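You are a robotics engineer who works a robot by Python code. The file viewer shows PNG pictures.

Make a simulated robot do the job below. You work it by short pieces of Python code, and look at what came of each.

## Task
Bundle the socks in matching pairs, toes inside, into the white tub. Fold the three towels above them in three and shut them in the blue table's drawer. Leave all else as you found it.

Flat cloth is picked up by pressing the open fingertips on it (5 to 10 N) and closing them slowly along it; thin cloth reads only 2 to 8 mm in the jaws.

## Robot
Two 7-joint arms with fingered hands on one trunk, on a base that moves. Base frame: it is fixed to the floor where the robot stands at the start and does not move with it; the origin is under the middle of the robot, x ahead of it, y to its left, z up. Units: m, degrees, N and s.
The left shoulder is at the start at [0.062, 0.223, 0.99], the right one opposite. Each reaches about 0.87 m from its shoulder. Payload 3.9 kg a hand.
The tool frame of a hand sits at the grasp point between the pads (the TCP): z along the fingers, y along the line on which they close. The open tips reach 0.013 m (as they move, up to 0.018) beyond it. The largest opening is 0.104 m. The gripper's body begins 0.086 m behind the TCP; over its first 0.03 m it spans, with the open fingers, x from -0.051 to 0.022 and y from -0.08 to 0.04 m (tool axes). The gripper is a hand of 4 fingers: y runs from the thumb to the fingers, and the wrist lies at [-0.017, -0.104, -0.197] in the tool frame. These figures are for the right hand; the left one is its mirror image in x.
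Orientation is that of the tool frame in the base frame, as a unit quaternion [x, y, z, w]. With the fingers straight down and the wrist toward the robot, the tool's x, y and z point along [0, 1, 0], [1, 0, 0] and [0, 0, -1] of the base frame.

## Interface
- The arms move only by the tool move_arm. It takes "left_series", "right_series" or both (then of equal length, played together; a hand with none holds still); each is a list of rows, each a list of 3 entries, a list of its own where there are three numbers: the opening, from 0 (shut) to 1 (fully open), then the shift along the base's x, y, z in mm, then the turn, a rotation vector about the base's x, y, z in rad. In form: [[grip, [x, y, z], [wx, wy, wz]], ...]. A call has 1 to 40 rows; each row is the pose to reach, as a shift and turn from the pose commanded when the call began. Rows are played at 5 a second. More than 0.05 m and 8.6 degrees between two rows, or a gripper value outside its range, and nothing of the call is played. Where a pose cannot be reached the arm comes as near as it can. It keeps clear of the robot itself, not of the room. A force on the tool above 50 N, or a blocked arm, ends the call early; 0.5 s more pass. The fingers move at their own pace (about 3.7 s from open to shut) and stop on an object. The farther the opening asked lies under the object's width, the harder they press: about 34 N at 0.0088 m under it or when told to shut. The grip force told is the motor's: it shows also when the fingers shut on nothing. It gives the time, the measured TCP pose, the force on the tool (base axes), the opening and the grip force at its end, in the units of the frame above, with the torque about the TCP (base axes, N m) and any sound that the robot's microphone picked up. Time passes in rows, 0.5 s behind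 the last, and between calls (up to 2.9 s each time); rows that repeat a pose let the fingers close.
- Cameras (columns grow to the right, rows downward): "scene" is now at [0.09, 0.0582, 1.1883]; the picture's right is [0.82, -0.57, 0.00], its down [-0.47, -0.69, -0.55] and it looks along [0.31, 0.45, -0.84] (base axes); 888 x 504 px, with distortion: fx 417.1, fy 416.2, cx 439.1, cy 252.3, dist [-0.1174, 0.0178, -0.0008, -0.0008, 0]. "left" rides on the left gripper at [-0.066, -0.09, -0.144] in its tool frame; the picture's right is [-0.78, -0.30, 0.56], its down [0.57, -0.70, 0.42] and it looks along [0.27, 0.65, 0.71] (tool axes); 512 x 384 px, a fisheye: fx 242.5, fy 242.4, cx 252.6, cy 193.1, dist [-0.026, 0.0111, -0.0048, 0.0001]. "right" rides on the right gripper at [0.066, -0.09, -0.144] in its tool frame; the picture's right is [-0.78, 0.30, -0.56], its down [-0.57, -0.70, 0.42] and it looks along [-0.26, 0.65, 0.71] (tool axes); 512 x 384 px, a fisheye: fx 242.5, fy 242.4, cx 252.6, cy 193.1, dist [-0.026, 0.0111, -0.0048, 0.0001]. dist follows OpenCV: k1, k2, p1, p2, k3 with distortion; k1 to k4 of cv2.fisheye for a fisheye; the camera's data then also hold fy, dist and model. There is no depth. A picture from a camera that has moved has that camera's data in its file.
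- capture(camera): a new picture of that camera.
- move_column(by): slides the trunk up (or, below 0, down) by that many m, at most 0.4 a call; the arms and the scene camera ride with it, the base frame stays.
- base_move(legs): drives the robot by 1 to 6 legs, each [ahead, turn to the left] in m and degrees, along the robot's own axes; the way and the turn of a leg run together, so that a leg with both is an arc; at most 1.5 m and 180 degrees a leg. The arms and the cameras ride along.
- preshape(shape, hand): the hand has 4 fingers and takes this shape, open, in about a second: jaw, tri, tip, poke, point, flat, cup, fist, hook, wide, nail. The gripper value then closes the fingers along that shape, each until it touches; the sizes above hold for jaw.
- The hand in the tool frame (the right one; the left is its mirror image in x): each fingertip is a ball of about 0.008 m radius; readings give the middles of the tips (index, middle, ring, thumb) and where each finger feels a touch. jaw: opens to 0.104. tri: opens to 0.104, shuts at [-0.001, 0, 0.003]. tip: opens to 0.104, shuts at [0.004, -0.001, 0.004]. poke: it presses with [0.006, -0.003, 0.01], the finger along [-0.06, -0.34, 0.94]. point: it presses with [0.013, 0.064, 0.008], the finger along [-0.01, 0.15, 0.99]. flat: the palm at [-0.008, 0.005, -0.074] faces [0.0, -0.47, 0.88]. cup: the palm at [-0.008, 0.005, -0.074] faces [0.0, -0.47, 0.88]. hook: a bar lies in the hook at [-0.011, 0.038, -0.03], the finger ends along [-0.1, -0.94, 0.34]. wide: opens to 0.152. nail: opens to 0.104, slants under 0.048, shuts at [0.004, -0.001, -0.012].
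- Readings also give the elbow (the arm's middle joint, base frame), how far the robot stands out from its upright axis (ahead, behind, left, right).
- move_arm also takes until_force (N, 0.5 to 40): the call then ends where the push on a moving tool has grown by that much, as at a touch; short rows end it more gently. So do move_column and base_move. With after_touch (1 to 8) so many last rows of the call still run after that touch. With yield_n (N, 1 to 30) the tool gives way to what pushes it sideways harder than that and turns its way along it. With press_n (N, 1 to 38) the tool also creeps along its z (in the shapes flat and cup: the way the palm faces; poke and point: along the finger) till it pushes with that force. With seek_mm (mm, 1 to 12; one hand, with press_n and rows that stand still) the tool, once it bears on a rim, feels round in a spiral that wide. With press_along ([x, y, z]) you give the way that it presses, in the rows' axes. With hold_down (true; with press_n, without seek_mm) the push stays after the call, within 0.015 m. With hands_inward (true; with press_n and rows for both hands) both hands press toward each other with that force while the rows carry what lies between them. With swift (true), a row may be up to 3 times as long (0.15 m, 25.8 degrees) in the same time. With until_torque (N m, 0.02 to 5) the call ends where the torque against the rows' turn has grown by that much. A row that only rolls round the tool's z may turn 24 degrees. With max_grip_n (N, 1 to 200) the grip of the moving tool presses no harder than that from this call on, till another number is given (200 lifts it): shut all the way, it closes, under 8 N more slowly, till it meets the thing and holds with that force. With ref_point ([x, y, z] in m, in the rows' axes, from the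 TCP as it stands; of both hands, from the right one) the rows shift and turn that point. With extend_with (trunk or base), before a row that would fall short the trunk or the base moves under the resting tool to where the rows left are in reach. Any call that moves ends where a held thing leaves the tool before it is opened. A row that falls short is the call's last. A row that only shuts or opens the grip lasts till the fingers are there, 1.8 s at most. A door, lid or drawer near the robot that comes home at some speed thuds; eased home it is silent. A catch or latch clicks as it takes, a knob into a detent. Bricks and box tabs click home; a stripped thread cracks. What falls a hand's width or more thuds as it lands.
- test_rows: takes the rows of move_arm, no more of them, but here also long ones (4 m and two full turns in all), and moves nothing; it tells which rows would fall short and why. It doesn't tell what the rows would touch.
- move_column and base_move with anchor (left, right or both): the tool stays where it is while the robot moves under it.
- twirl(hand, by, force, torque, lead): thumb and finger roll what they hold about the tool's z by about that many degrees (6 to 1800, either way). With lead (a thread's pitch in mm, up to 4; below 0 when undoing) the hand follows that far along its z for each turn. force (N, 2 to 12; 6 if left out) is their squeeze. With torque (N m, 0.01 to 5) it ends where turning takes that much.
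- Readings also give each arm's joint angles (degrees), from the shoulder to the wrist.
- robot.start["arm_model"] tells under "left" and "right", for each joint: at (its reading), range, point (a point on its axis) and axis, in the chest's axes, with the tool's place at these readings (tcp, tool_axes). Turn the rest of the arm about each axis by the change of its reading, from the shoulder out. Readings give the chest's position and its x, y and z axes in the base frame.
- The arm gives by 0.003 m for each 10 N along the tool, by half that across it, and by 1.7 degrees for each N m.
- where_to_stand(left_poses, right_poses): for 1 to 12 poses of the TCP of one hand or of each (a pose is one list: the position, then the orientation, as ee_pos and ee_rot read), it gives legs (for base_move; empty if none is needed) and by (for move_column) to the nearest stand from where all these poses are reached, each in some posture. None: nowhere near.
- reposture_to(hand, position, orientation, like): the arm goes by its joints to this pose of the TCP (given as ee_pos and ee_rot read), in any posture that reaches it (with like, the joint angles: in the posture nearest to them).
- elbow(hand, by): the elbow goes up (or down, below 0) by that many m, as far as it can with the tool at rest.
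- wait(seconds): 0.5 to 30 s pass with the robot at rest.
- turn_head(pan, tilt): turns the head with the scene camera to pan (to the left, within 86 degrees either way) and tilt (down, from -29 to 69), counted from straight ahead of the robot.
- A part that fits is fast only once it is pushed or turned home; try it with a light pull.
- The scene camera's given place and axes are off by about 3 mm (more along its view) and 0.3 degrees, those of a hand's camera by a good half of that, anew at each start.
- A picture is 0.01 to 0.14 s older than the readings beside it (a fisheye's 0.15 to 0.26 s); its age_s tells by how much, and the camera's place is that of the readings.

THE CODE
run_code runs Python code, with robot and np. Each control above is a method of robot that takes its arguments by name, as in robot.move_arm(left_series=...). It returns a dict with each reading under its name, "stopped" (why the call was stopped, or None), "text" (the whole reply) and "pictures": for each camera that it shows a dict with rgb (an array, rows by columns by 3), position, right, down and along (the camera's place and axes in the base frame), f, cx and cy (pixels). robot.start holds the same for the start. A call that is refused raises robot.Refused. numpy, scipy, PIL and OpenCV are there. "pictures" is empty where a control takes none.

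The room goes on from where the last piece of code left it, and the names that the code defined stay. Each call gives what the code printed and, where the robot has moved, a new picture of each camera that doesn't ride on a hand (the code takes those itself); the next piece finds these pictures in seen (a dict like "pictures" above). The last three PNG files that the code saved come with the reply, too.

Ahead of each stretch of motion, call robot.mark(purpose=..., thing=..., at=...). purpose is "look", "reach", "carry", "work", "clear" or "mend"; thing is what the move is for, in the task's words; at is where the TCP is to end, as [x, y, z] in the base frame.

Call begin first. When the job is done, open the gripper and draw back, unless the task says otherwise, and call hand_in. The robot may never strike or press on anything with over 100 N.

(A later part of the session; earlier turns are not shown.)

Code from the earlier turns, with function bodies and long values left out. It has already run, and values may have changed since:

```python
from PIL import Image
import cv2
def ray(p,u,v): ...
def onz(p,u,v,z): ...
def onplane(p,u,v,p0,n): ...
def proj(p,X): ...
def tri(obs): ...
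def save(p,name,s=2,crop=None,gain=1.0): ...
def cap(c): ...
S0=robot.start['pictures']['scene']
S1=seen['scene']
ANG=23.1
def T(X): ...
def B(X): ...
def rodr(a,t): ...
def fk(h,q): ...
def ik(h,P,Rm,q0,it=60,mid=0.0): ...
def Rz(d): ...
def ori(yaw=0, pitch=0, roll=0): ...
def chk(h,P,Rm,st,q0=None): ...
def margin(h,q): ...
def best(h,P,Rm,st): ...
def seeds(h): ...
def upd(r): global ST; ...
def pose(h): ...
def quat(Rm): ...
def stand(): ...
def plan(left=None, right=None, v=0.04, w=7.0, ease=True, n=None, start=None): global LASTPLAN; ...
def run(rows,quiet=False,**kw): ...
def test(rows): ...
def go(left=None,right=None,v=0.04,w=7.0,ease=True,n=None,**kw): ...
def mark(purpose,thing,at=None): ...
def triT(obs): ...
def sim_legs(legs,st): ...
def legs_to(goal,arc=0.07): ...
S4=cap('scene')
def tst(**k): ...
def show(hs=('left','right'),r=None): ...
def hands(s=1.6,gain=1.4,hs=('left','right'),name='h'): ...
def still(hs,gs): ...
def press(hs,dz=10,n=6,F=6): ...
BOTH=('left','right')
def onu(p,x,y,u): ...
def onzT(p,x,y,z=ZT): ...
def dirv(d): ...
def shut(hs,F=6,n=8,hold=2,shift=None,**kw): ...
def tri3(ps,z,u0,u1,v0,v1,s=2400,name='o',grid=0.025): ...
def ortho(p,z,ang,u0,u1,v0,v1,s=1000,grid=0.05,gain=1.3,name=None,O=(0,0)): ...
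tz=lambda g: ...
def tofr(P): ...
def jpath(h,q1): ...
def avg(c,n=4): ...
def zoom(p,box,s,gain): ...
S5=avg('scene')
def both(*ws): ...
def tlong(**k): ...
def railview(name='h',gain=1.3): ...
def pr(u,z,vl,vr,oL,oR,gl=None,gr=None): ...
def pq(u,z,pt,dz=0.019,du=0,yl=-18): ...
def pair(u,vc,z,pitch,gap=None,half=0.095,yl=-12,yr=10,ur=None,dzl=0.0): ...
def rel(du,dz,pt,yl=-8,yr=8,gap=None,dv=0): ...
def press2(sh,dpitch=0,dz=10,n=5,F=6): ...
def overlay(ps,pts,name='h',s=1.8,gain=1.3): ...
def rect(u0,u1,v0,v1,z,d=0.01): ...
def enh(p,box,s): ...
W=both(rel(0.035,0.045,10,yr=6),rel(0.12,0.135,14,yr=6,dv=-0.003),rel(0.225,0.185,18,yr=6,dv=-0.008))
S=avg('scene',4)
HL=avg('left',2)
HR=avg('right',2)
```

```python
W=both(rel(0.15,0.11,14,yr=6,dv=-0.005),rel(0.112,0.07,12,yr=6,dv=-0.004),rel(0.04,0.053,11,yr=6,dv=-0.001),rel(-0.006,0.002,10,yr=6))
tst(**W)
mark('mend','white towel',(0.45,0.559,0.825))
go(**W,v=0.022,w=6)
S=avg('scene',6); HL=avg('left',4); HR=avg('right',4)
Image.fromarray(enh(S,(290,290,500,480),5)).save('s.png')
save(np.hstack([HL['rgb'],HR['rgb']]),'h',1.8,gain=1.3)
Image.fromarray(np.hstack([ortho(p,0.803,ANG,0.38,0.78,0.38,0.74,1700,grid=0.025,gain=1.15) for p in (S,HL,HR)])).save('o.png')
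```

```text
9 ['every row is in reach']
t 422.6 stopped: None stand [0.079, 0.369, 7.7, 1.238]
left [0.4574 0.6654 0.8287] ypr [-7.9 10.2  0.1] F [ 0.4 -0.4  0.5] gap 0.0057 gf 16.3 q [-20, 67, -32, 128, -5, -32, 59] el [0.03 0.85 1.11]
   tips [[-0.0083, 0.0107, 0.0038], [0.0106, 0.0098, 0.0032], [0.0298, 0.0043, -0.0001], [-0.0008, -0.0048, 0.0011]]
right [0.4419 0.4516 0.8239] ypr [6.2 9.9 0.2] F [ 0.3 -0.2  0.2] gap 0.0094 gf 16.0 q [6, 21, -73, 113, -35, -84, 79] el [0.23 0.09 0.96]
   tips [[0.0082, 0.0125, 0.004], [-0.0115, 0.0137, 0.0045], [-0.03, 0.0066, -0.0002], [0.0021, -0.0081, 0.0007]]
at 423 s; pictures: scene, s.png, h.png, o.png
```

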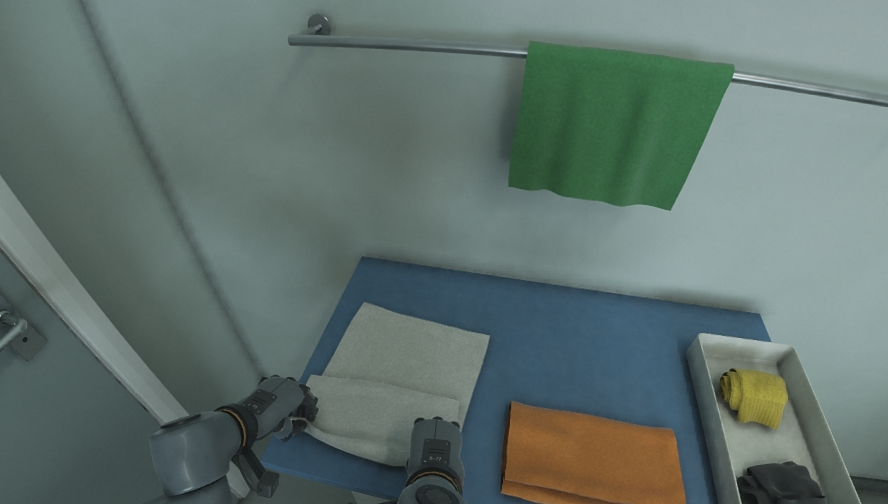

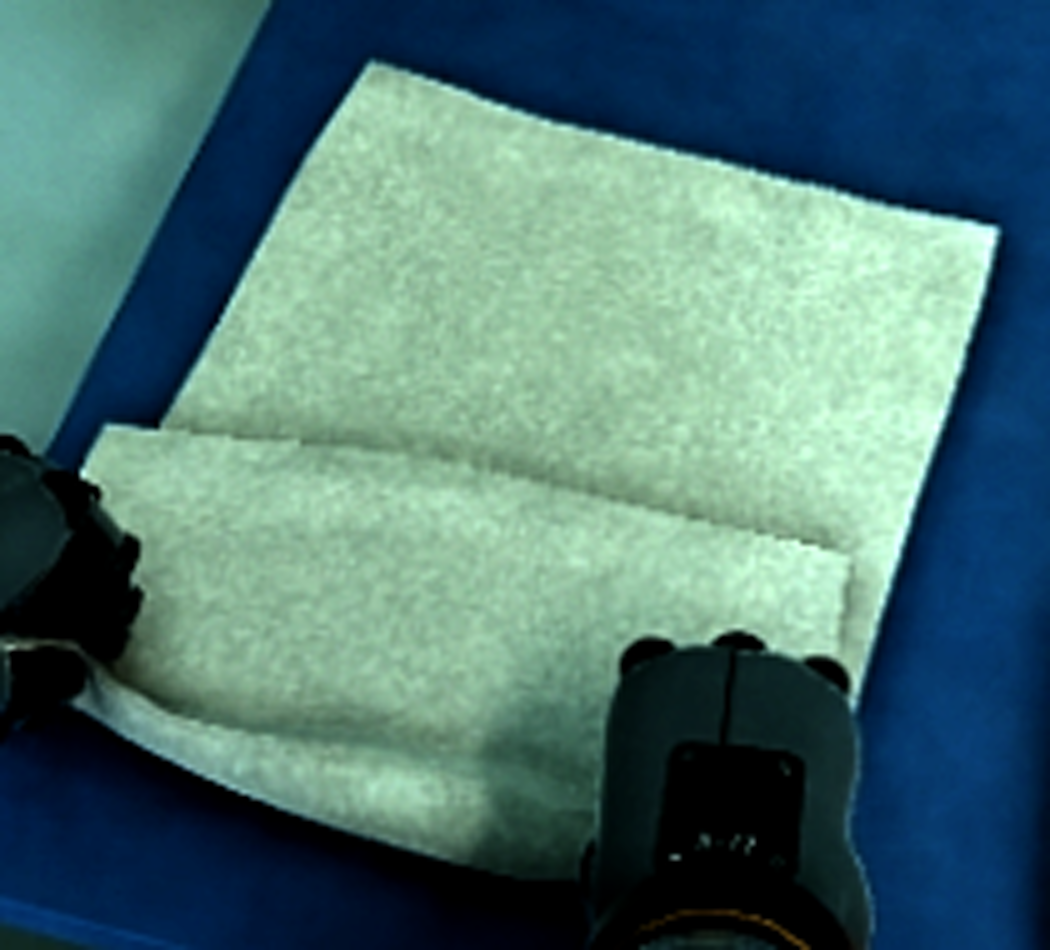

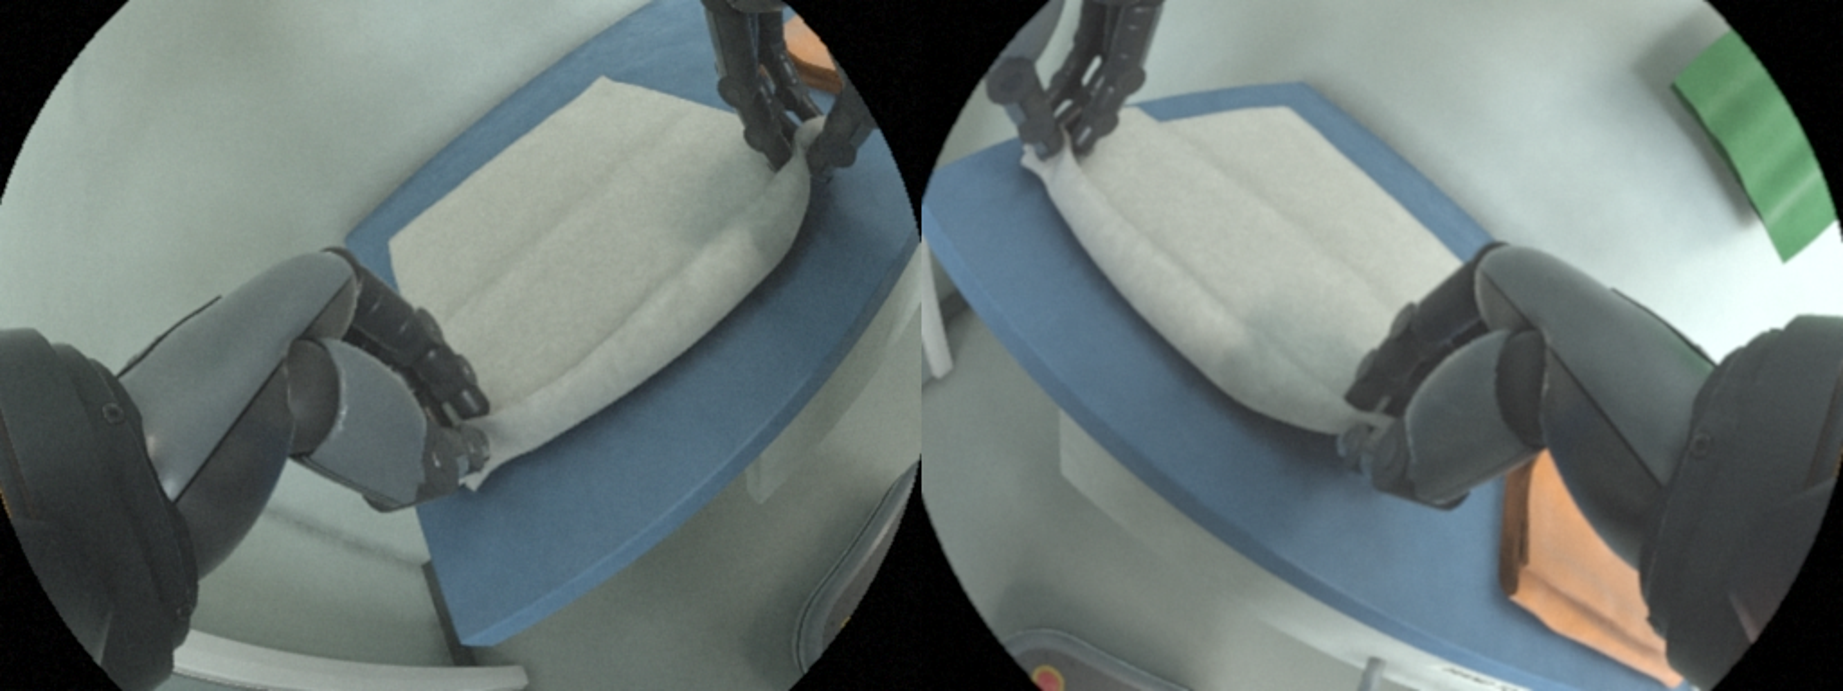

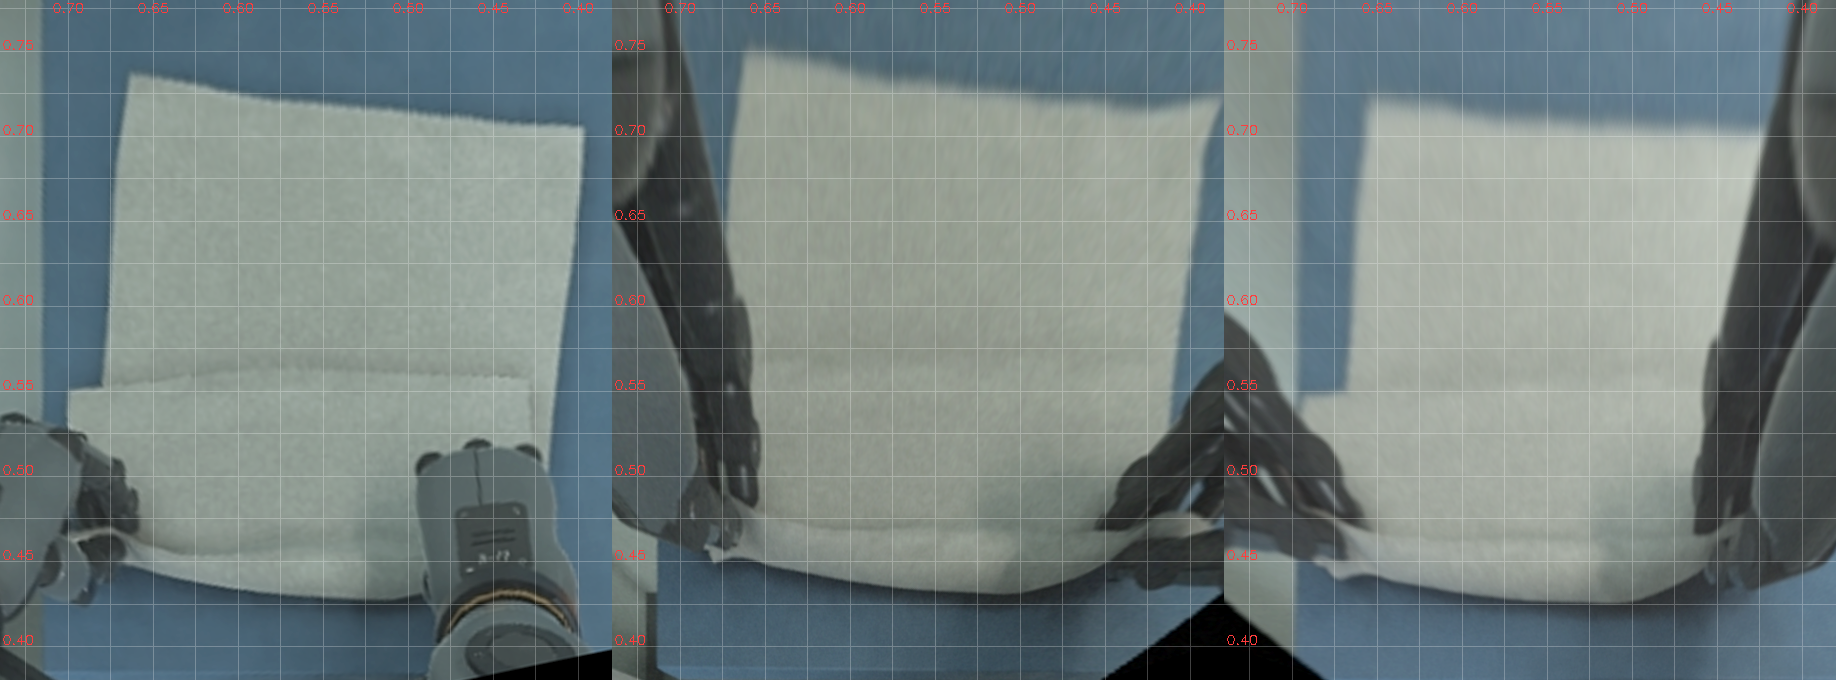

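```python
PL=pose('left')[0].copy(); PR=pose('right')[0].copy()
mark('clear','white towel',(0.45,0.559,0.828))
go(**both(rel(0.0,0.003,10,yr=6,gap=0.04)),n=4,ease=False,quiet=True)
mark('reach','white towel',(0.696,0.527,0.824))
d=(((0.712,0.637,0.828),ori(-13,0),0.036/0.104),((0.678,0.419,0.824),ori(2,0),0.036/0.152))
go(**both(rel(0.008,0.04,8,yr=6,gap=0.038),rel(0.17,0.042,2,yl=-12,yr=3,gap=0.036,dv=-0.022),d),v=0.032,w=6)
S=avg('scene',4); HL=avg('left',3); HR=avg('right',3)
save(np.hstack([HL['rgb'],HR['rgb']]),'h',1.8,gain=1.3)
Image.fromarray(np.hstack([ortho(p,0.802,ANG,0.38,0.78,0.36,0.72,1700,grid=0.025,gain=1.15) for p in (S,HL,HR)])).save('o.png')
```

```text
t 426.8 stopped: None stand [0.079, 0.369, 7.7, 1.239]
left [0.7125 0.6368 0.8281] ypr [-13.2   0.1   0.2] F [ 0.  -0.2 -0.1] gap 0.0369 gf 0.1 q [39, 45, -55, 84, 42, -44, 28] el [0.29 0.79 1.09]
   tips [[-0.0085, 0.026, 0.0042], [0.011, 0.0261, 0.0037], [0.0326, 0.0261, -0.0001], [-0.0004, -0.0265, 0.0026]]
right [0.6789 0.4188 0.8234] ypr [ 2.1  0.2 -0.1] F [ 0.2 -0.4  0.4] gap 0.0364 gf 0.1 q [28, 14, -47, 85, -2, -73, 61] el [0.34 0.14 1.  ]
   tips [[0.0087, 0.0262, 0.0039], [-0.0108, 0.0258, 0.0036], [-0.0323, 0.0253, 0.0002], [0.0004, -0.0269, 0.0024]]
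at 427 s; pictures: scene, h.png, o.png
```

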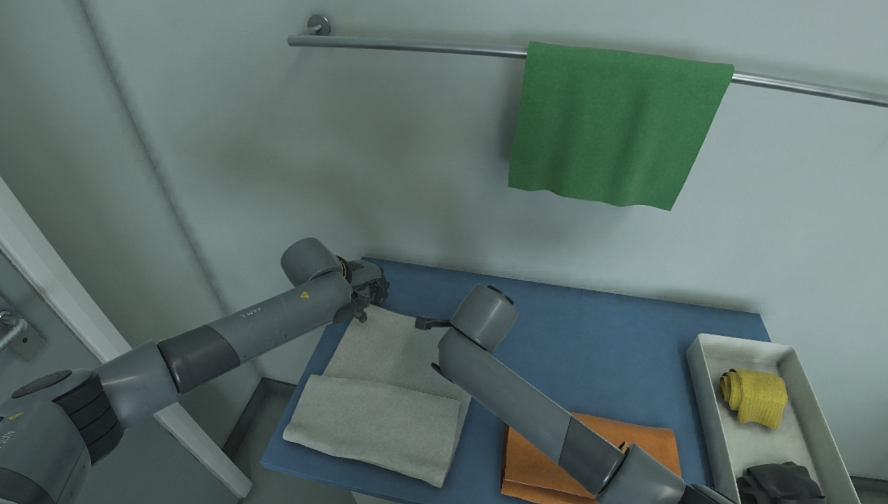

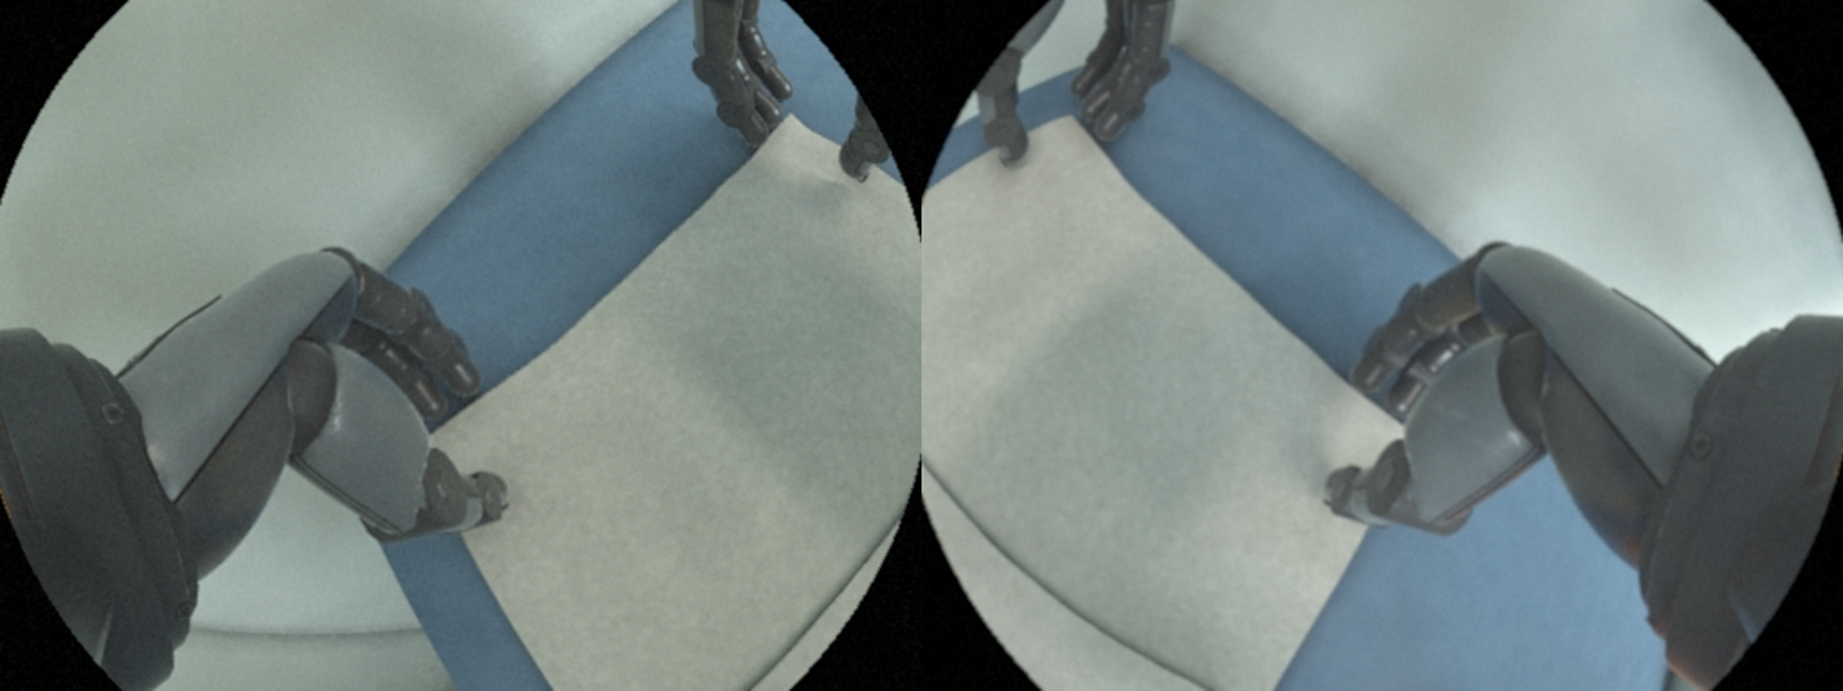

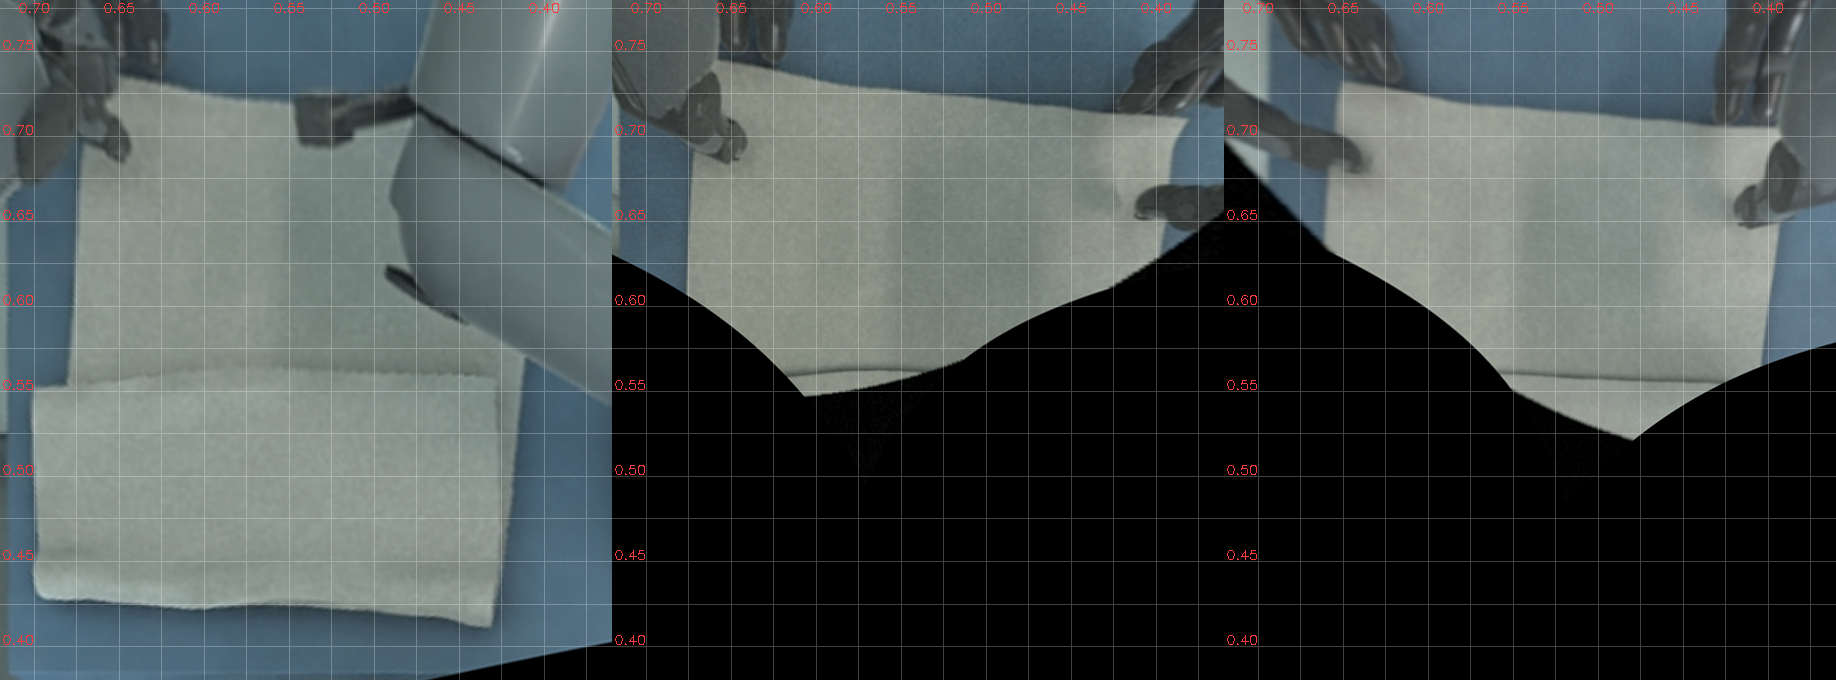

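```python
mark('work','white towel',(0.683,0.527,0.813))
press2({'left':[-0.001,0,0],'right':[-0.001,0,0]},dz=10)
shut(BOTH,6,n=7,shift=[-0.013,0.001,0],max_grip_n=16)
hands(1.8,1.3);
```

```text
t 428.3 stopped: None stand [0.079, 0.369, 7.7, 1.239]
left [0.7113 0.6366 0.8165] ypr [-13.3   0.3   0.5] F [-0.3  0.7  6.9] gap 0.0372 gf 0.1 q [39, 44, -55, 82, 41, -43, 28] el [0.29 0.78 1.08]
   tips [[-0.0085, 0.026, 0.0042], [0.011, 0.0261, 0.0037], [0.0326, 0.0261, -0.0001], [0.0012, -0.0273, 0.0031]]
right [0.677  0.4192 0.8122] ypr [2.2 0.5 0.1] F [-0.3 -1.4  7.1] gap 0.0354 gf 0.1 q [27, 14, -48, 84, -3, -71, 62] el [0.34 0.14 1.  ]
   tips [[0.0087, 0.0262, 0.0039], [-0.0108, 0.0258, 0.0036], [-0.0323, 0.0253, 0.0002], [0.0004, -0.0269, 0.0024]]
  | left_mean force: [-0.43, 0.36, 6.4]
  | right_mean force: [0.53, -1.04, 6.63]
t 430.6 stopped: None stand [0.079, 0.369, 7.7, 1.239]
left [0.6999 0.6362 0.8155] ypr [-13.1   0.7   0.3] F [ 1.6 -1.7  6.3] gap 0.0091 gf 16.3 q [37, 45, -55, 85, 39, -43, 30] el [0.28 0.79 1.08]
   tips [[-0.0078, 0.0108, 0.0035], [0.0108, 0.0107, 0.0023], [0.0294, 0.0074, 0.0002], [-0.0005, -0.0042, 0.0004]]
right [0.6649 0.4207 0.8106] ypr [2.2 0.8 0.2] F [1.7 0.8 6.8] gap 0.0086 gf 15.6 q [25, 14, -48, 86, -5, -72, 63] el [0.33 0.14 0.99]
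   tips [[0.0077, 0.0108, 0.0032], [-0.0102, 0.0103, 0.0018], [-0.03, 0.007, -0.0002], [0.0008, -0.005, 0.0001]]
  | left_mean force: [1.98, -1.1, 6.16]
  | right_mean force: [1.5, 1.59, 6.49]
at 431 s; pictures: scene, h.png
```

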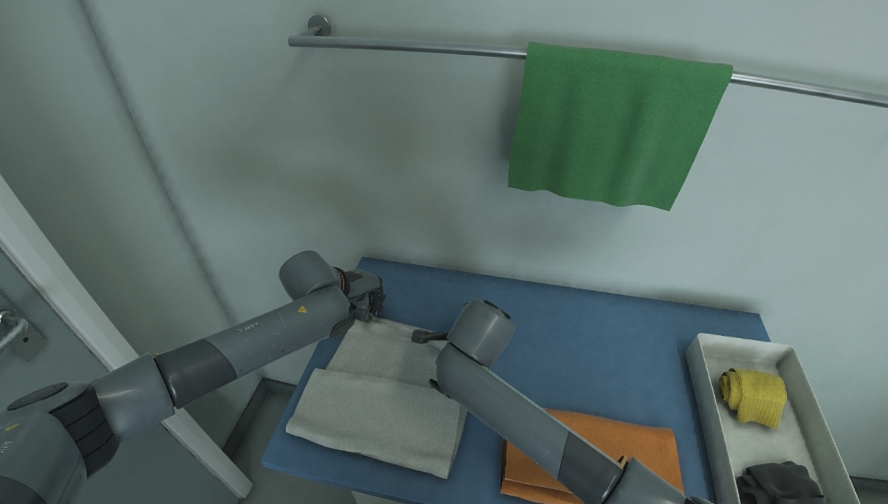

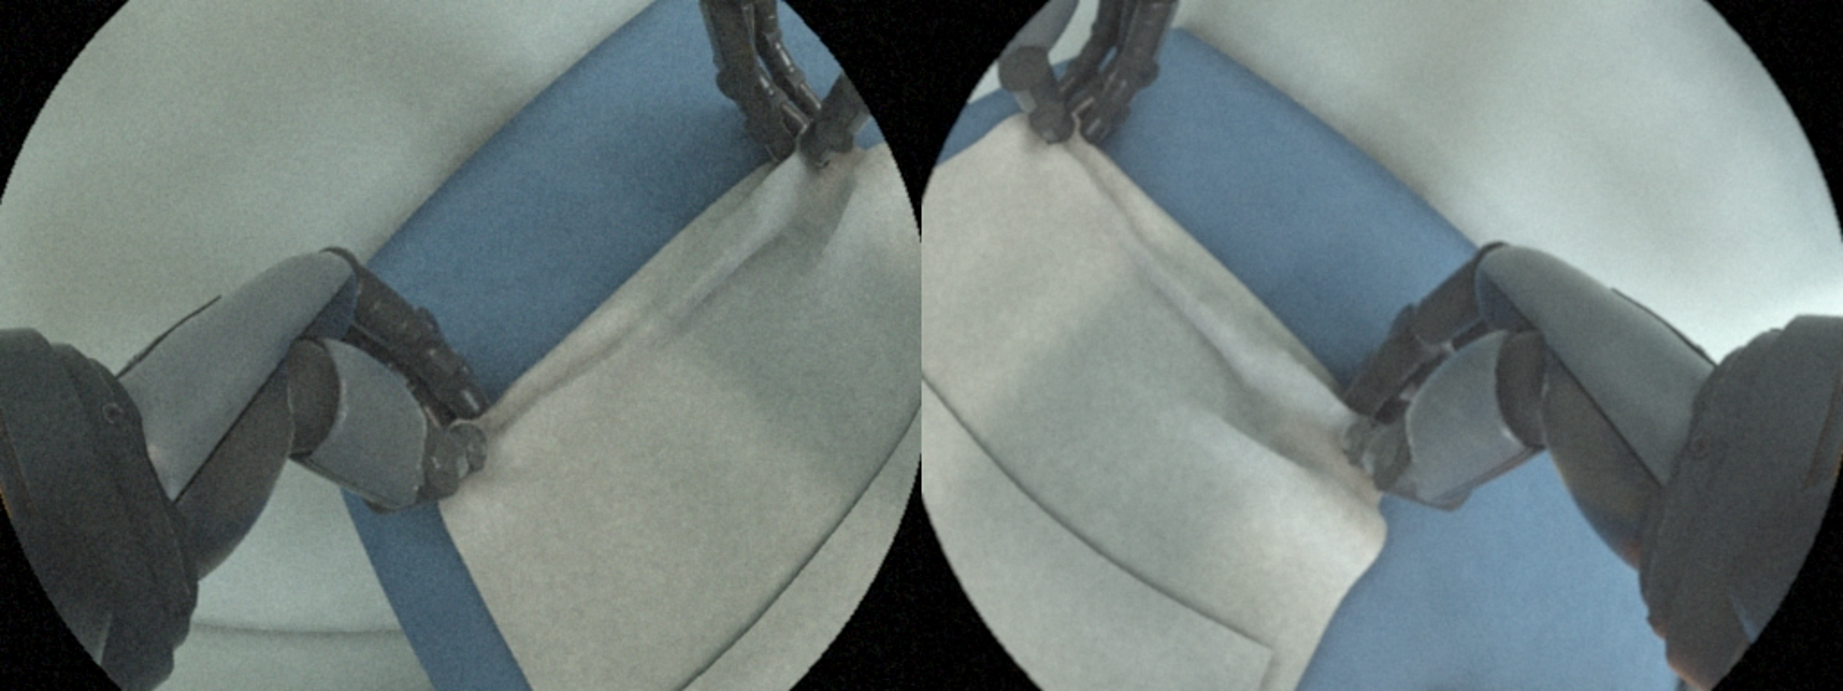

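```python
S=avg('scene',4); HL=avg('left',3); HR=avg('right',3)
Image.fromarray(np.hstack([ortho(p,0.802,ANG,0.38,0.78,0.36,0.72,1700,grid=0.025,gain=1.15) for p in (S,HL,HR)])).save('o.png')
```

```text
at 431 s; pictures: o.png
```

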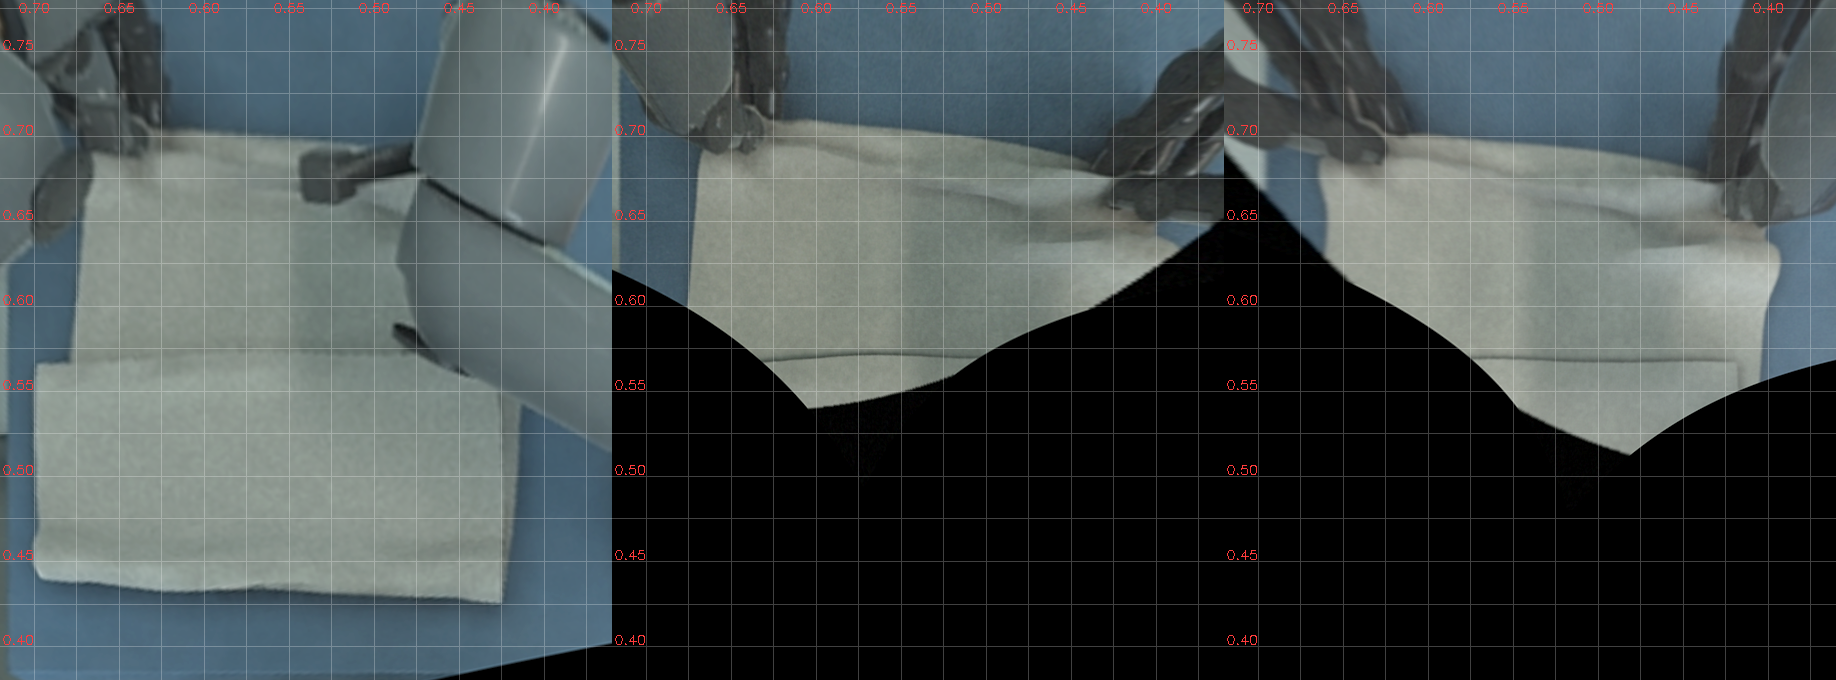

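```python
PL=pose('left')[0].copy(); PR=pose('right')[0].copy()
def arc2(f,dz,pt,dL=-0.191,dR=-0.177,dv=0.023,y0=(-13,2),y1=(-9,6)):
    return (PL+[dL*f,dv*f,dz],ori(y0[0]+(y1[0]-y0[0])*f,pt),None),(PR+[dR*f,dv*f,dz],ori(y0[1]+(y1[1]-y0[1])*f,pt),None)
W=both(arc2(0.07,0.04,4),arc2(0.35,0.082,10),arc2(0.58,0.091,14),arc2(0.86,0.063,20),arc2(1.0,0.019,24))
tst(**W)
mark('work','white towel',(0.498,0.551,0.832))
go(**W,v=0.02,w=5)
S=avg('scene',4); HL=avg('left',3); HR=avg('right',3)
save(np.hstack([HL['rgb'],HR['rgb']]),'h',1.8,gain=1.3)
Image.fromarray(np.hstack([ortho(p,0.808,ANG,0.38,0.68,0.37,0.73,1700,grid=0.025,gain=1.15) for p in (S,HL,HR)])).save('o.png')
```

```text
8 ['every row is in reach']
t 434.4 stopped: None stand [0.079, 0.369, 7.7, 1.239]
left [0.5068 0.6611 0.829 ] ypr [-9.1 23.1  0. ] F [ 0.  -1.4  0.8] gap 0.0078 gf 16.1 q [-21, 50, -27, 118, -15, -20, 52] el [0.01 0.79 1.05]
   tips [[-0.0083, 0.0117, 0.004], [0.0112, 0.0098, 0.0035], [0.0302, 0.0055, -0.0003], [-0.0012, -0.0041, 0.0]]
right [0.4865 0.4427 0.8254] ypr [ 5.8 23.3 -0.2] F [0.2 1.  1. ] gap 0.0052 gf 15.9 q [6, 23, -72, 106, -48, -76, 87] el [0.23 0.08 0.96]
   tips [[0.0082, 0.0115, 0.0036], [-0.0109, 0.0103, 0.0038], [-0.0296, 0.005, 0.0007], [0.0027, -0.0047, 0.0011]]
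at 434 s; pictures: scene, h.png, o.png
```

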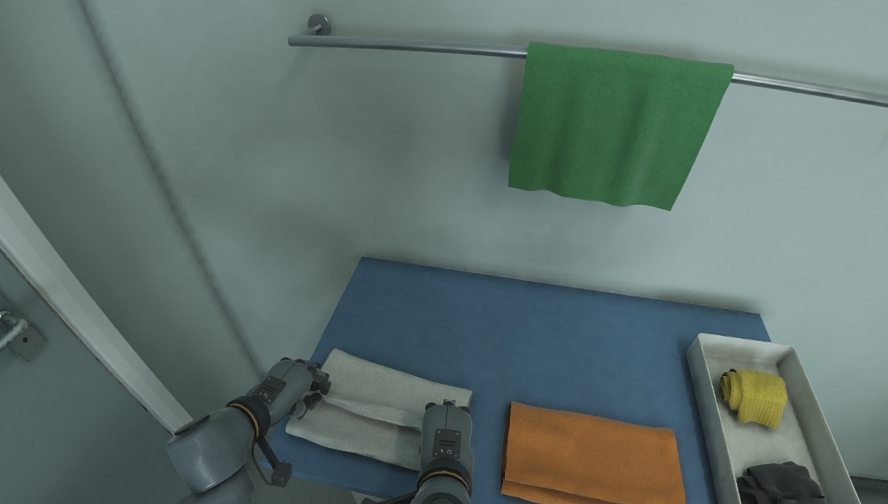

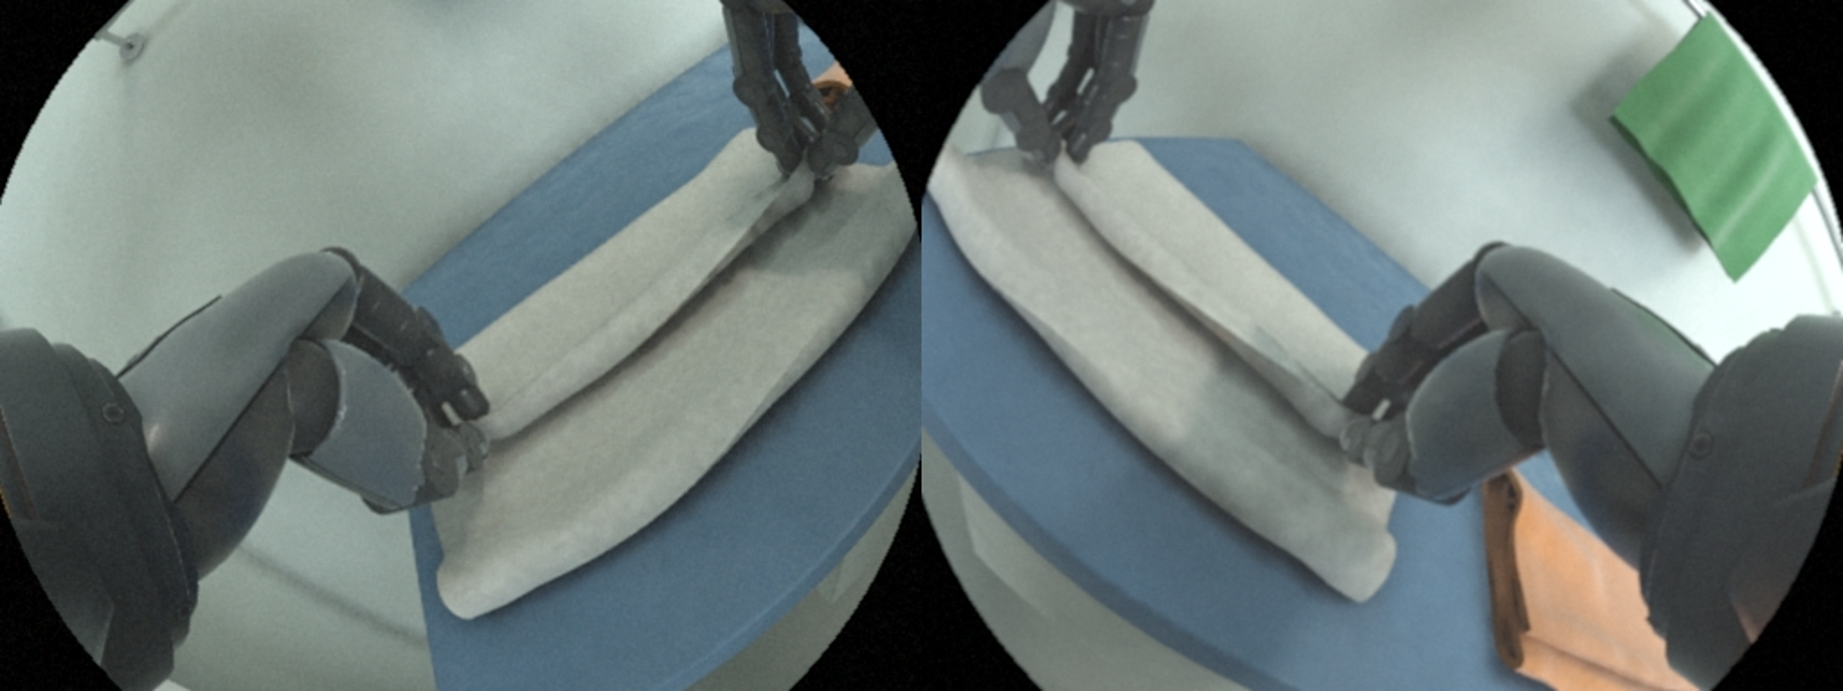

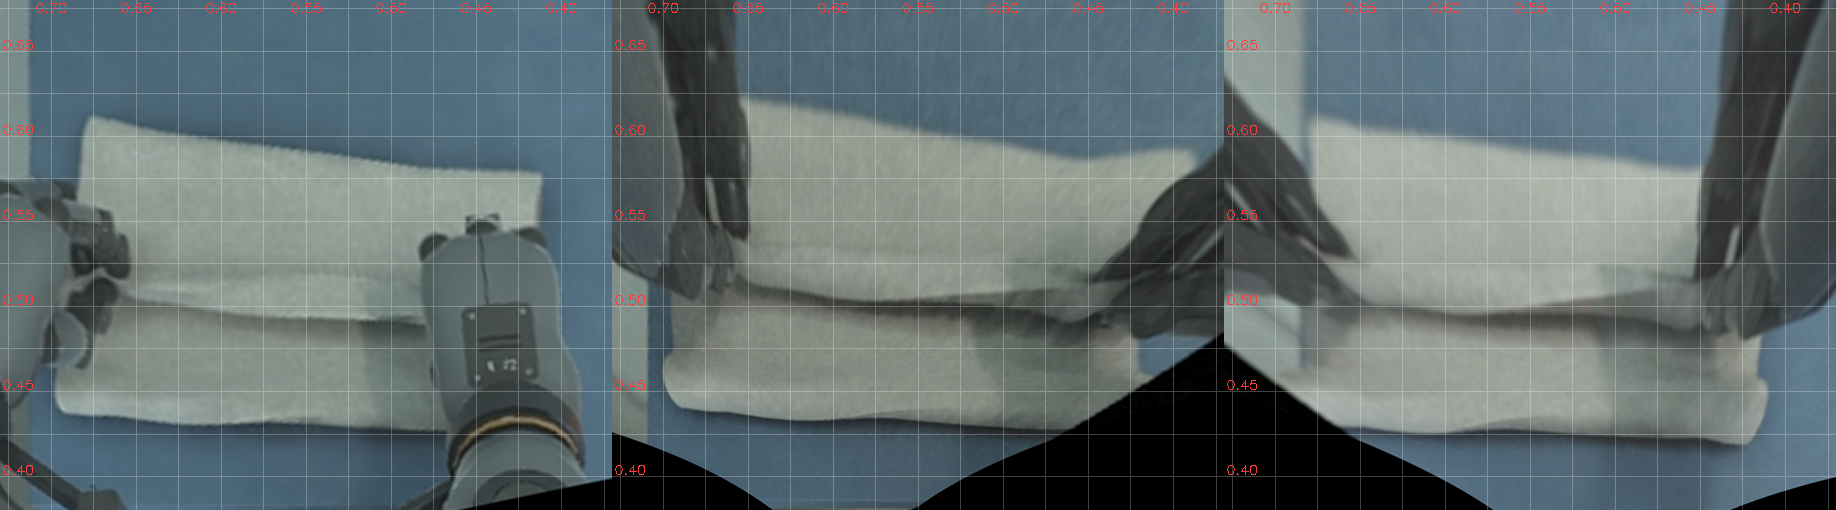

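```python
PL=pose('left')[0].copy(); PR=pose('right')[0].copy()
def w3(dl,dr,dz,pt,gap=None,dvl=0,dvr=0): return (PL+[dl,dvl,dz],ori(-9,pt),None if gap is None else gap/0.104),(PR+[dr,dvr,dz],ori(6,pt),None if gap is None else gap/0.152)
mark('work','white towel',(0.481,0.553,0.83))
go(**both(w3(-0.012,-0.005,0.007,23.5,dvl=0.001,dvr=0.001),w3(-0.023,-0.010,0.003,24,dvl=0.001,dvr=0.002)),n=4,ease=False,quiet=True)
mark('clear','white towel',(0.465,0.553,0.92))
go(**both(w3(-0.025,-0.012,0.005,24,gap=0.04,dvl=0.001,dvr=0.002)),n=4,ease=False,quiet=True)
go(**both(w3(-0.035,-0.022,0.04,22,gap=0.04),w3(-0.035,-0.02,0.10,18,gap=0.04,dvl=0.01,dvr=-0.02)),v=0.025)
S=avg('scene',4); HL=avg('left',3); HR=avg('right',3)
save(np.hstack([HL['rgb'],HR['rgb']]),'h',1.8,gain=1.3)
Image.fromarray(np.hstack([ortho(p,0.808,ANG,0.38,0.68,0.37,0.73,1700,grid=0.025,gain=1.15) for p in (S,HL,HR)])).save('o.png')
```

```text
t 438.8 stopped: None stand [0.079, 0.369, 7.7, 1.239]
left [0.472  0.6717 0.929 ] ypr [-8.6 17.8 -0. ] F [ 0.1 -0.4 -0.2] gap 0.0377 gf 0.0 q [-30, 72, -15, 139, 0, -31, 58] el [0.01 0.85 1.15]
   tips [[-0.0078, 0.0261, 0.0045], [0.0107, 0.0278, 0.004], [0.0315, 0.0278, -0.0006], [0.0004, -0.0282, 0.0031]]
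right [0.4661 0.423  0.9256] ypr [ 5.9 18.3  0.2] F [ 0.1 -0.2  0.1] gap 0.0385 gf 0.1 q [5, 23, -69, 127, -40, -89, 70] el [0.23 0.08 0.96]
   tips [[0.0089, 0.0274, 0.0033], [-0.0111, 0.0278, 0.0042], [-0.0325, 0.0275, -0.0001], [0.0001, -0.0284, 0.0035]]
at 439 s; pictures: scene, h.png, o.png
```

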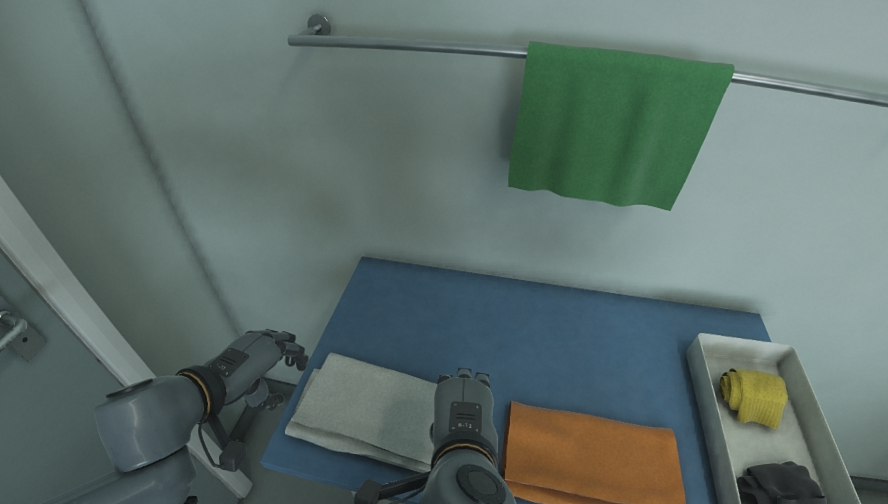

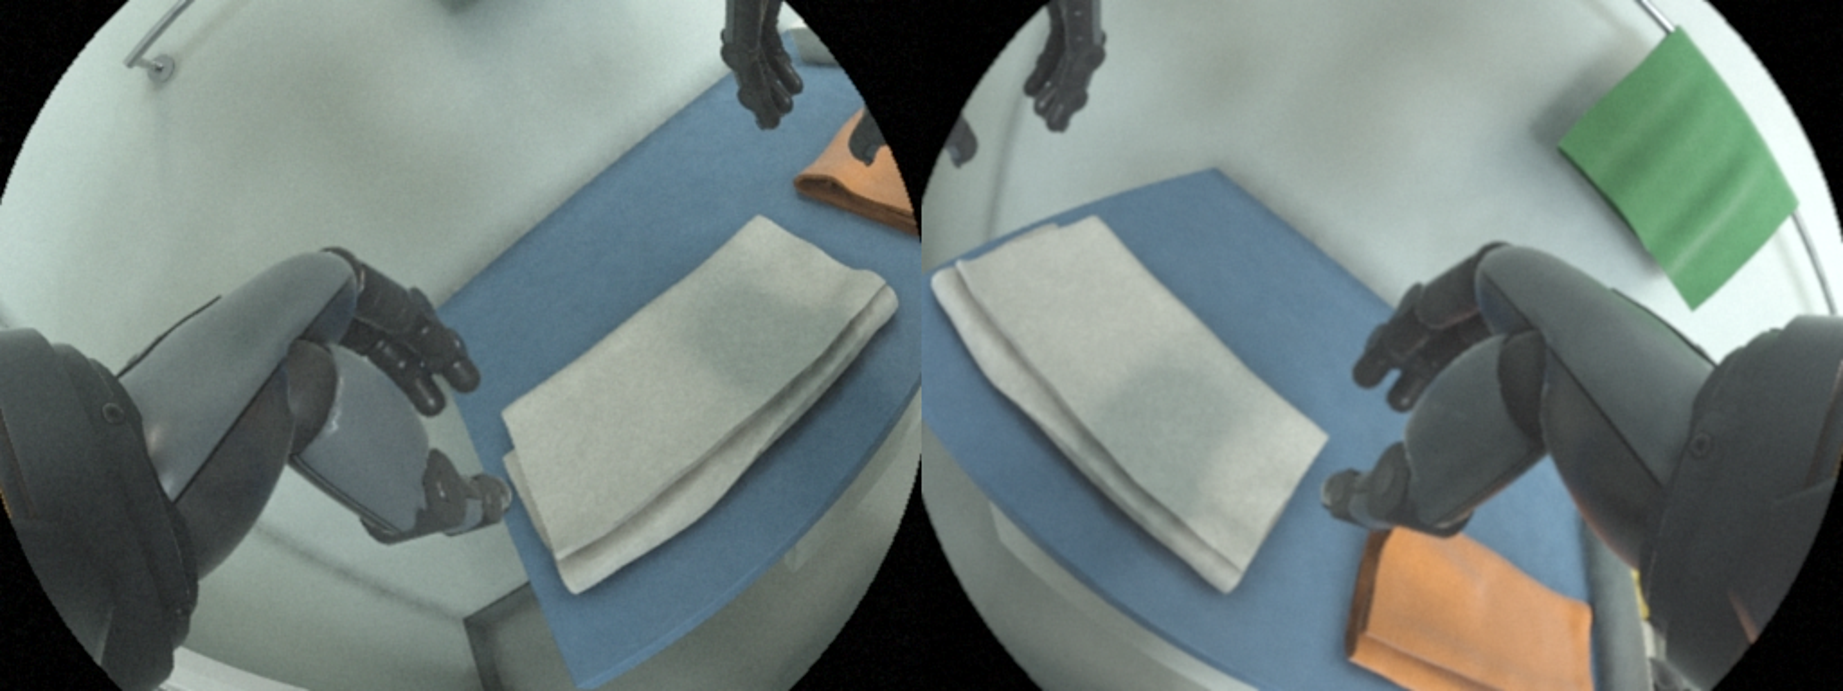

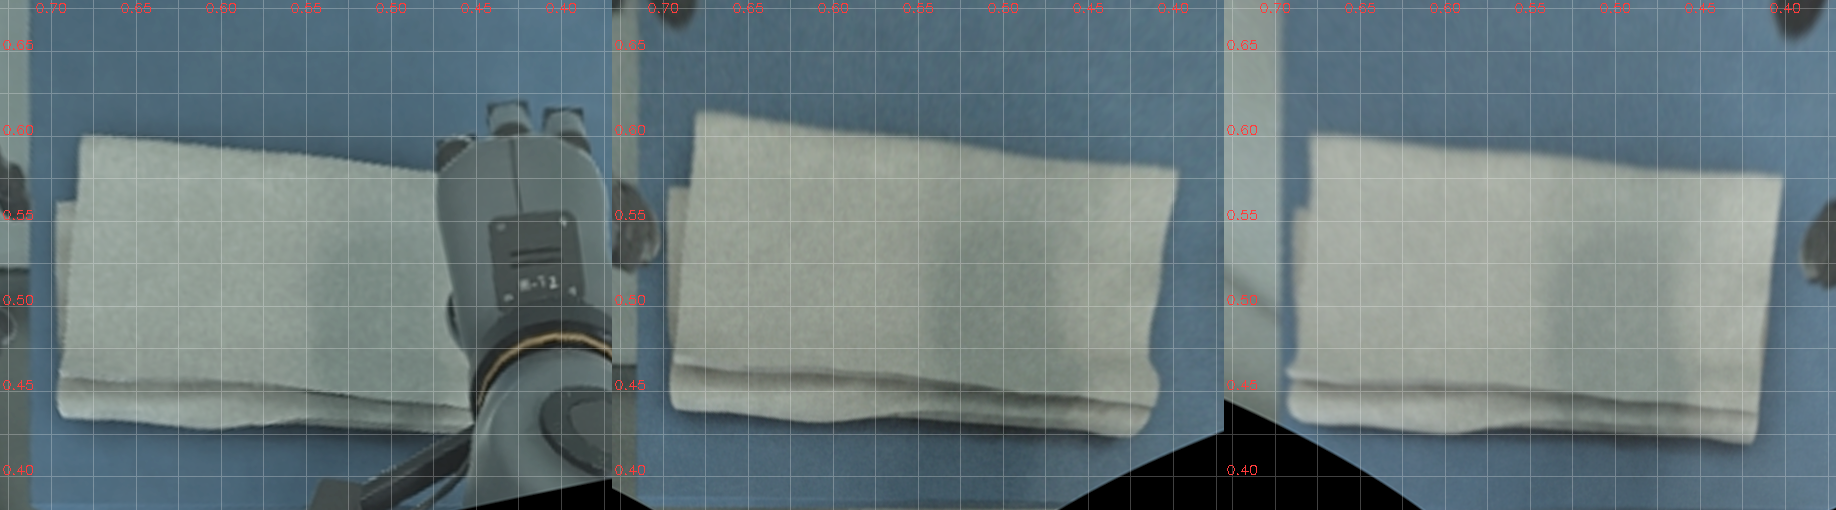

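```python
HL=avg('left',10); HR=avg('right',8)
a=zoom(HL,(430,70,512,150),9,1.9); b=zoom(HR,(215,280,300,384),720/104,1.6)
Image.fromarray(np.hstack([a,b[:720]])).save('h.png')
for n in ['S0','S1','S4','S5']:
    p=globals()[n]; print(n,T(p['position']).round(3),T(p['along']).round(2))
Image.fromarray(np.vstack([np.hstack([S0['rgb'],S1['rgb']]),np.hstack([S4['rgb'],S5['rgb']])])).save('s.png')
```

```text
S0 [0.106 0.018 1.188] [ 0.46  0.29 -0.84]
S1 [0.136 0.008 1.25 ] [ 0.92  0.28 -0.26]
S4 [0.202 0.352 1.446] [ 0.64 -0.   -0.77]
S5 [0.212 0.328 1.478] [ 0.83 -0.23 -0.5 ]
at 439 s; pictures: h.png, s.png
```

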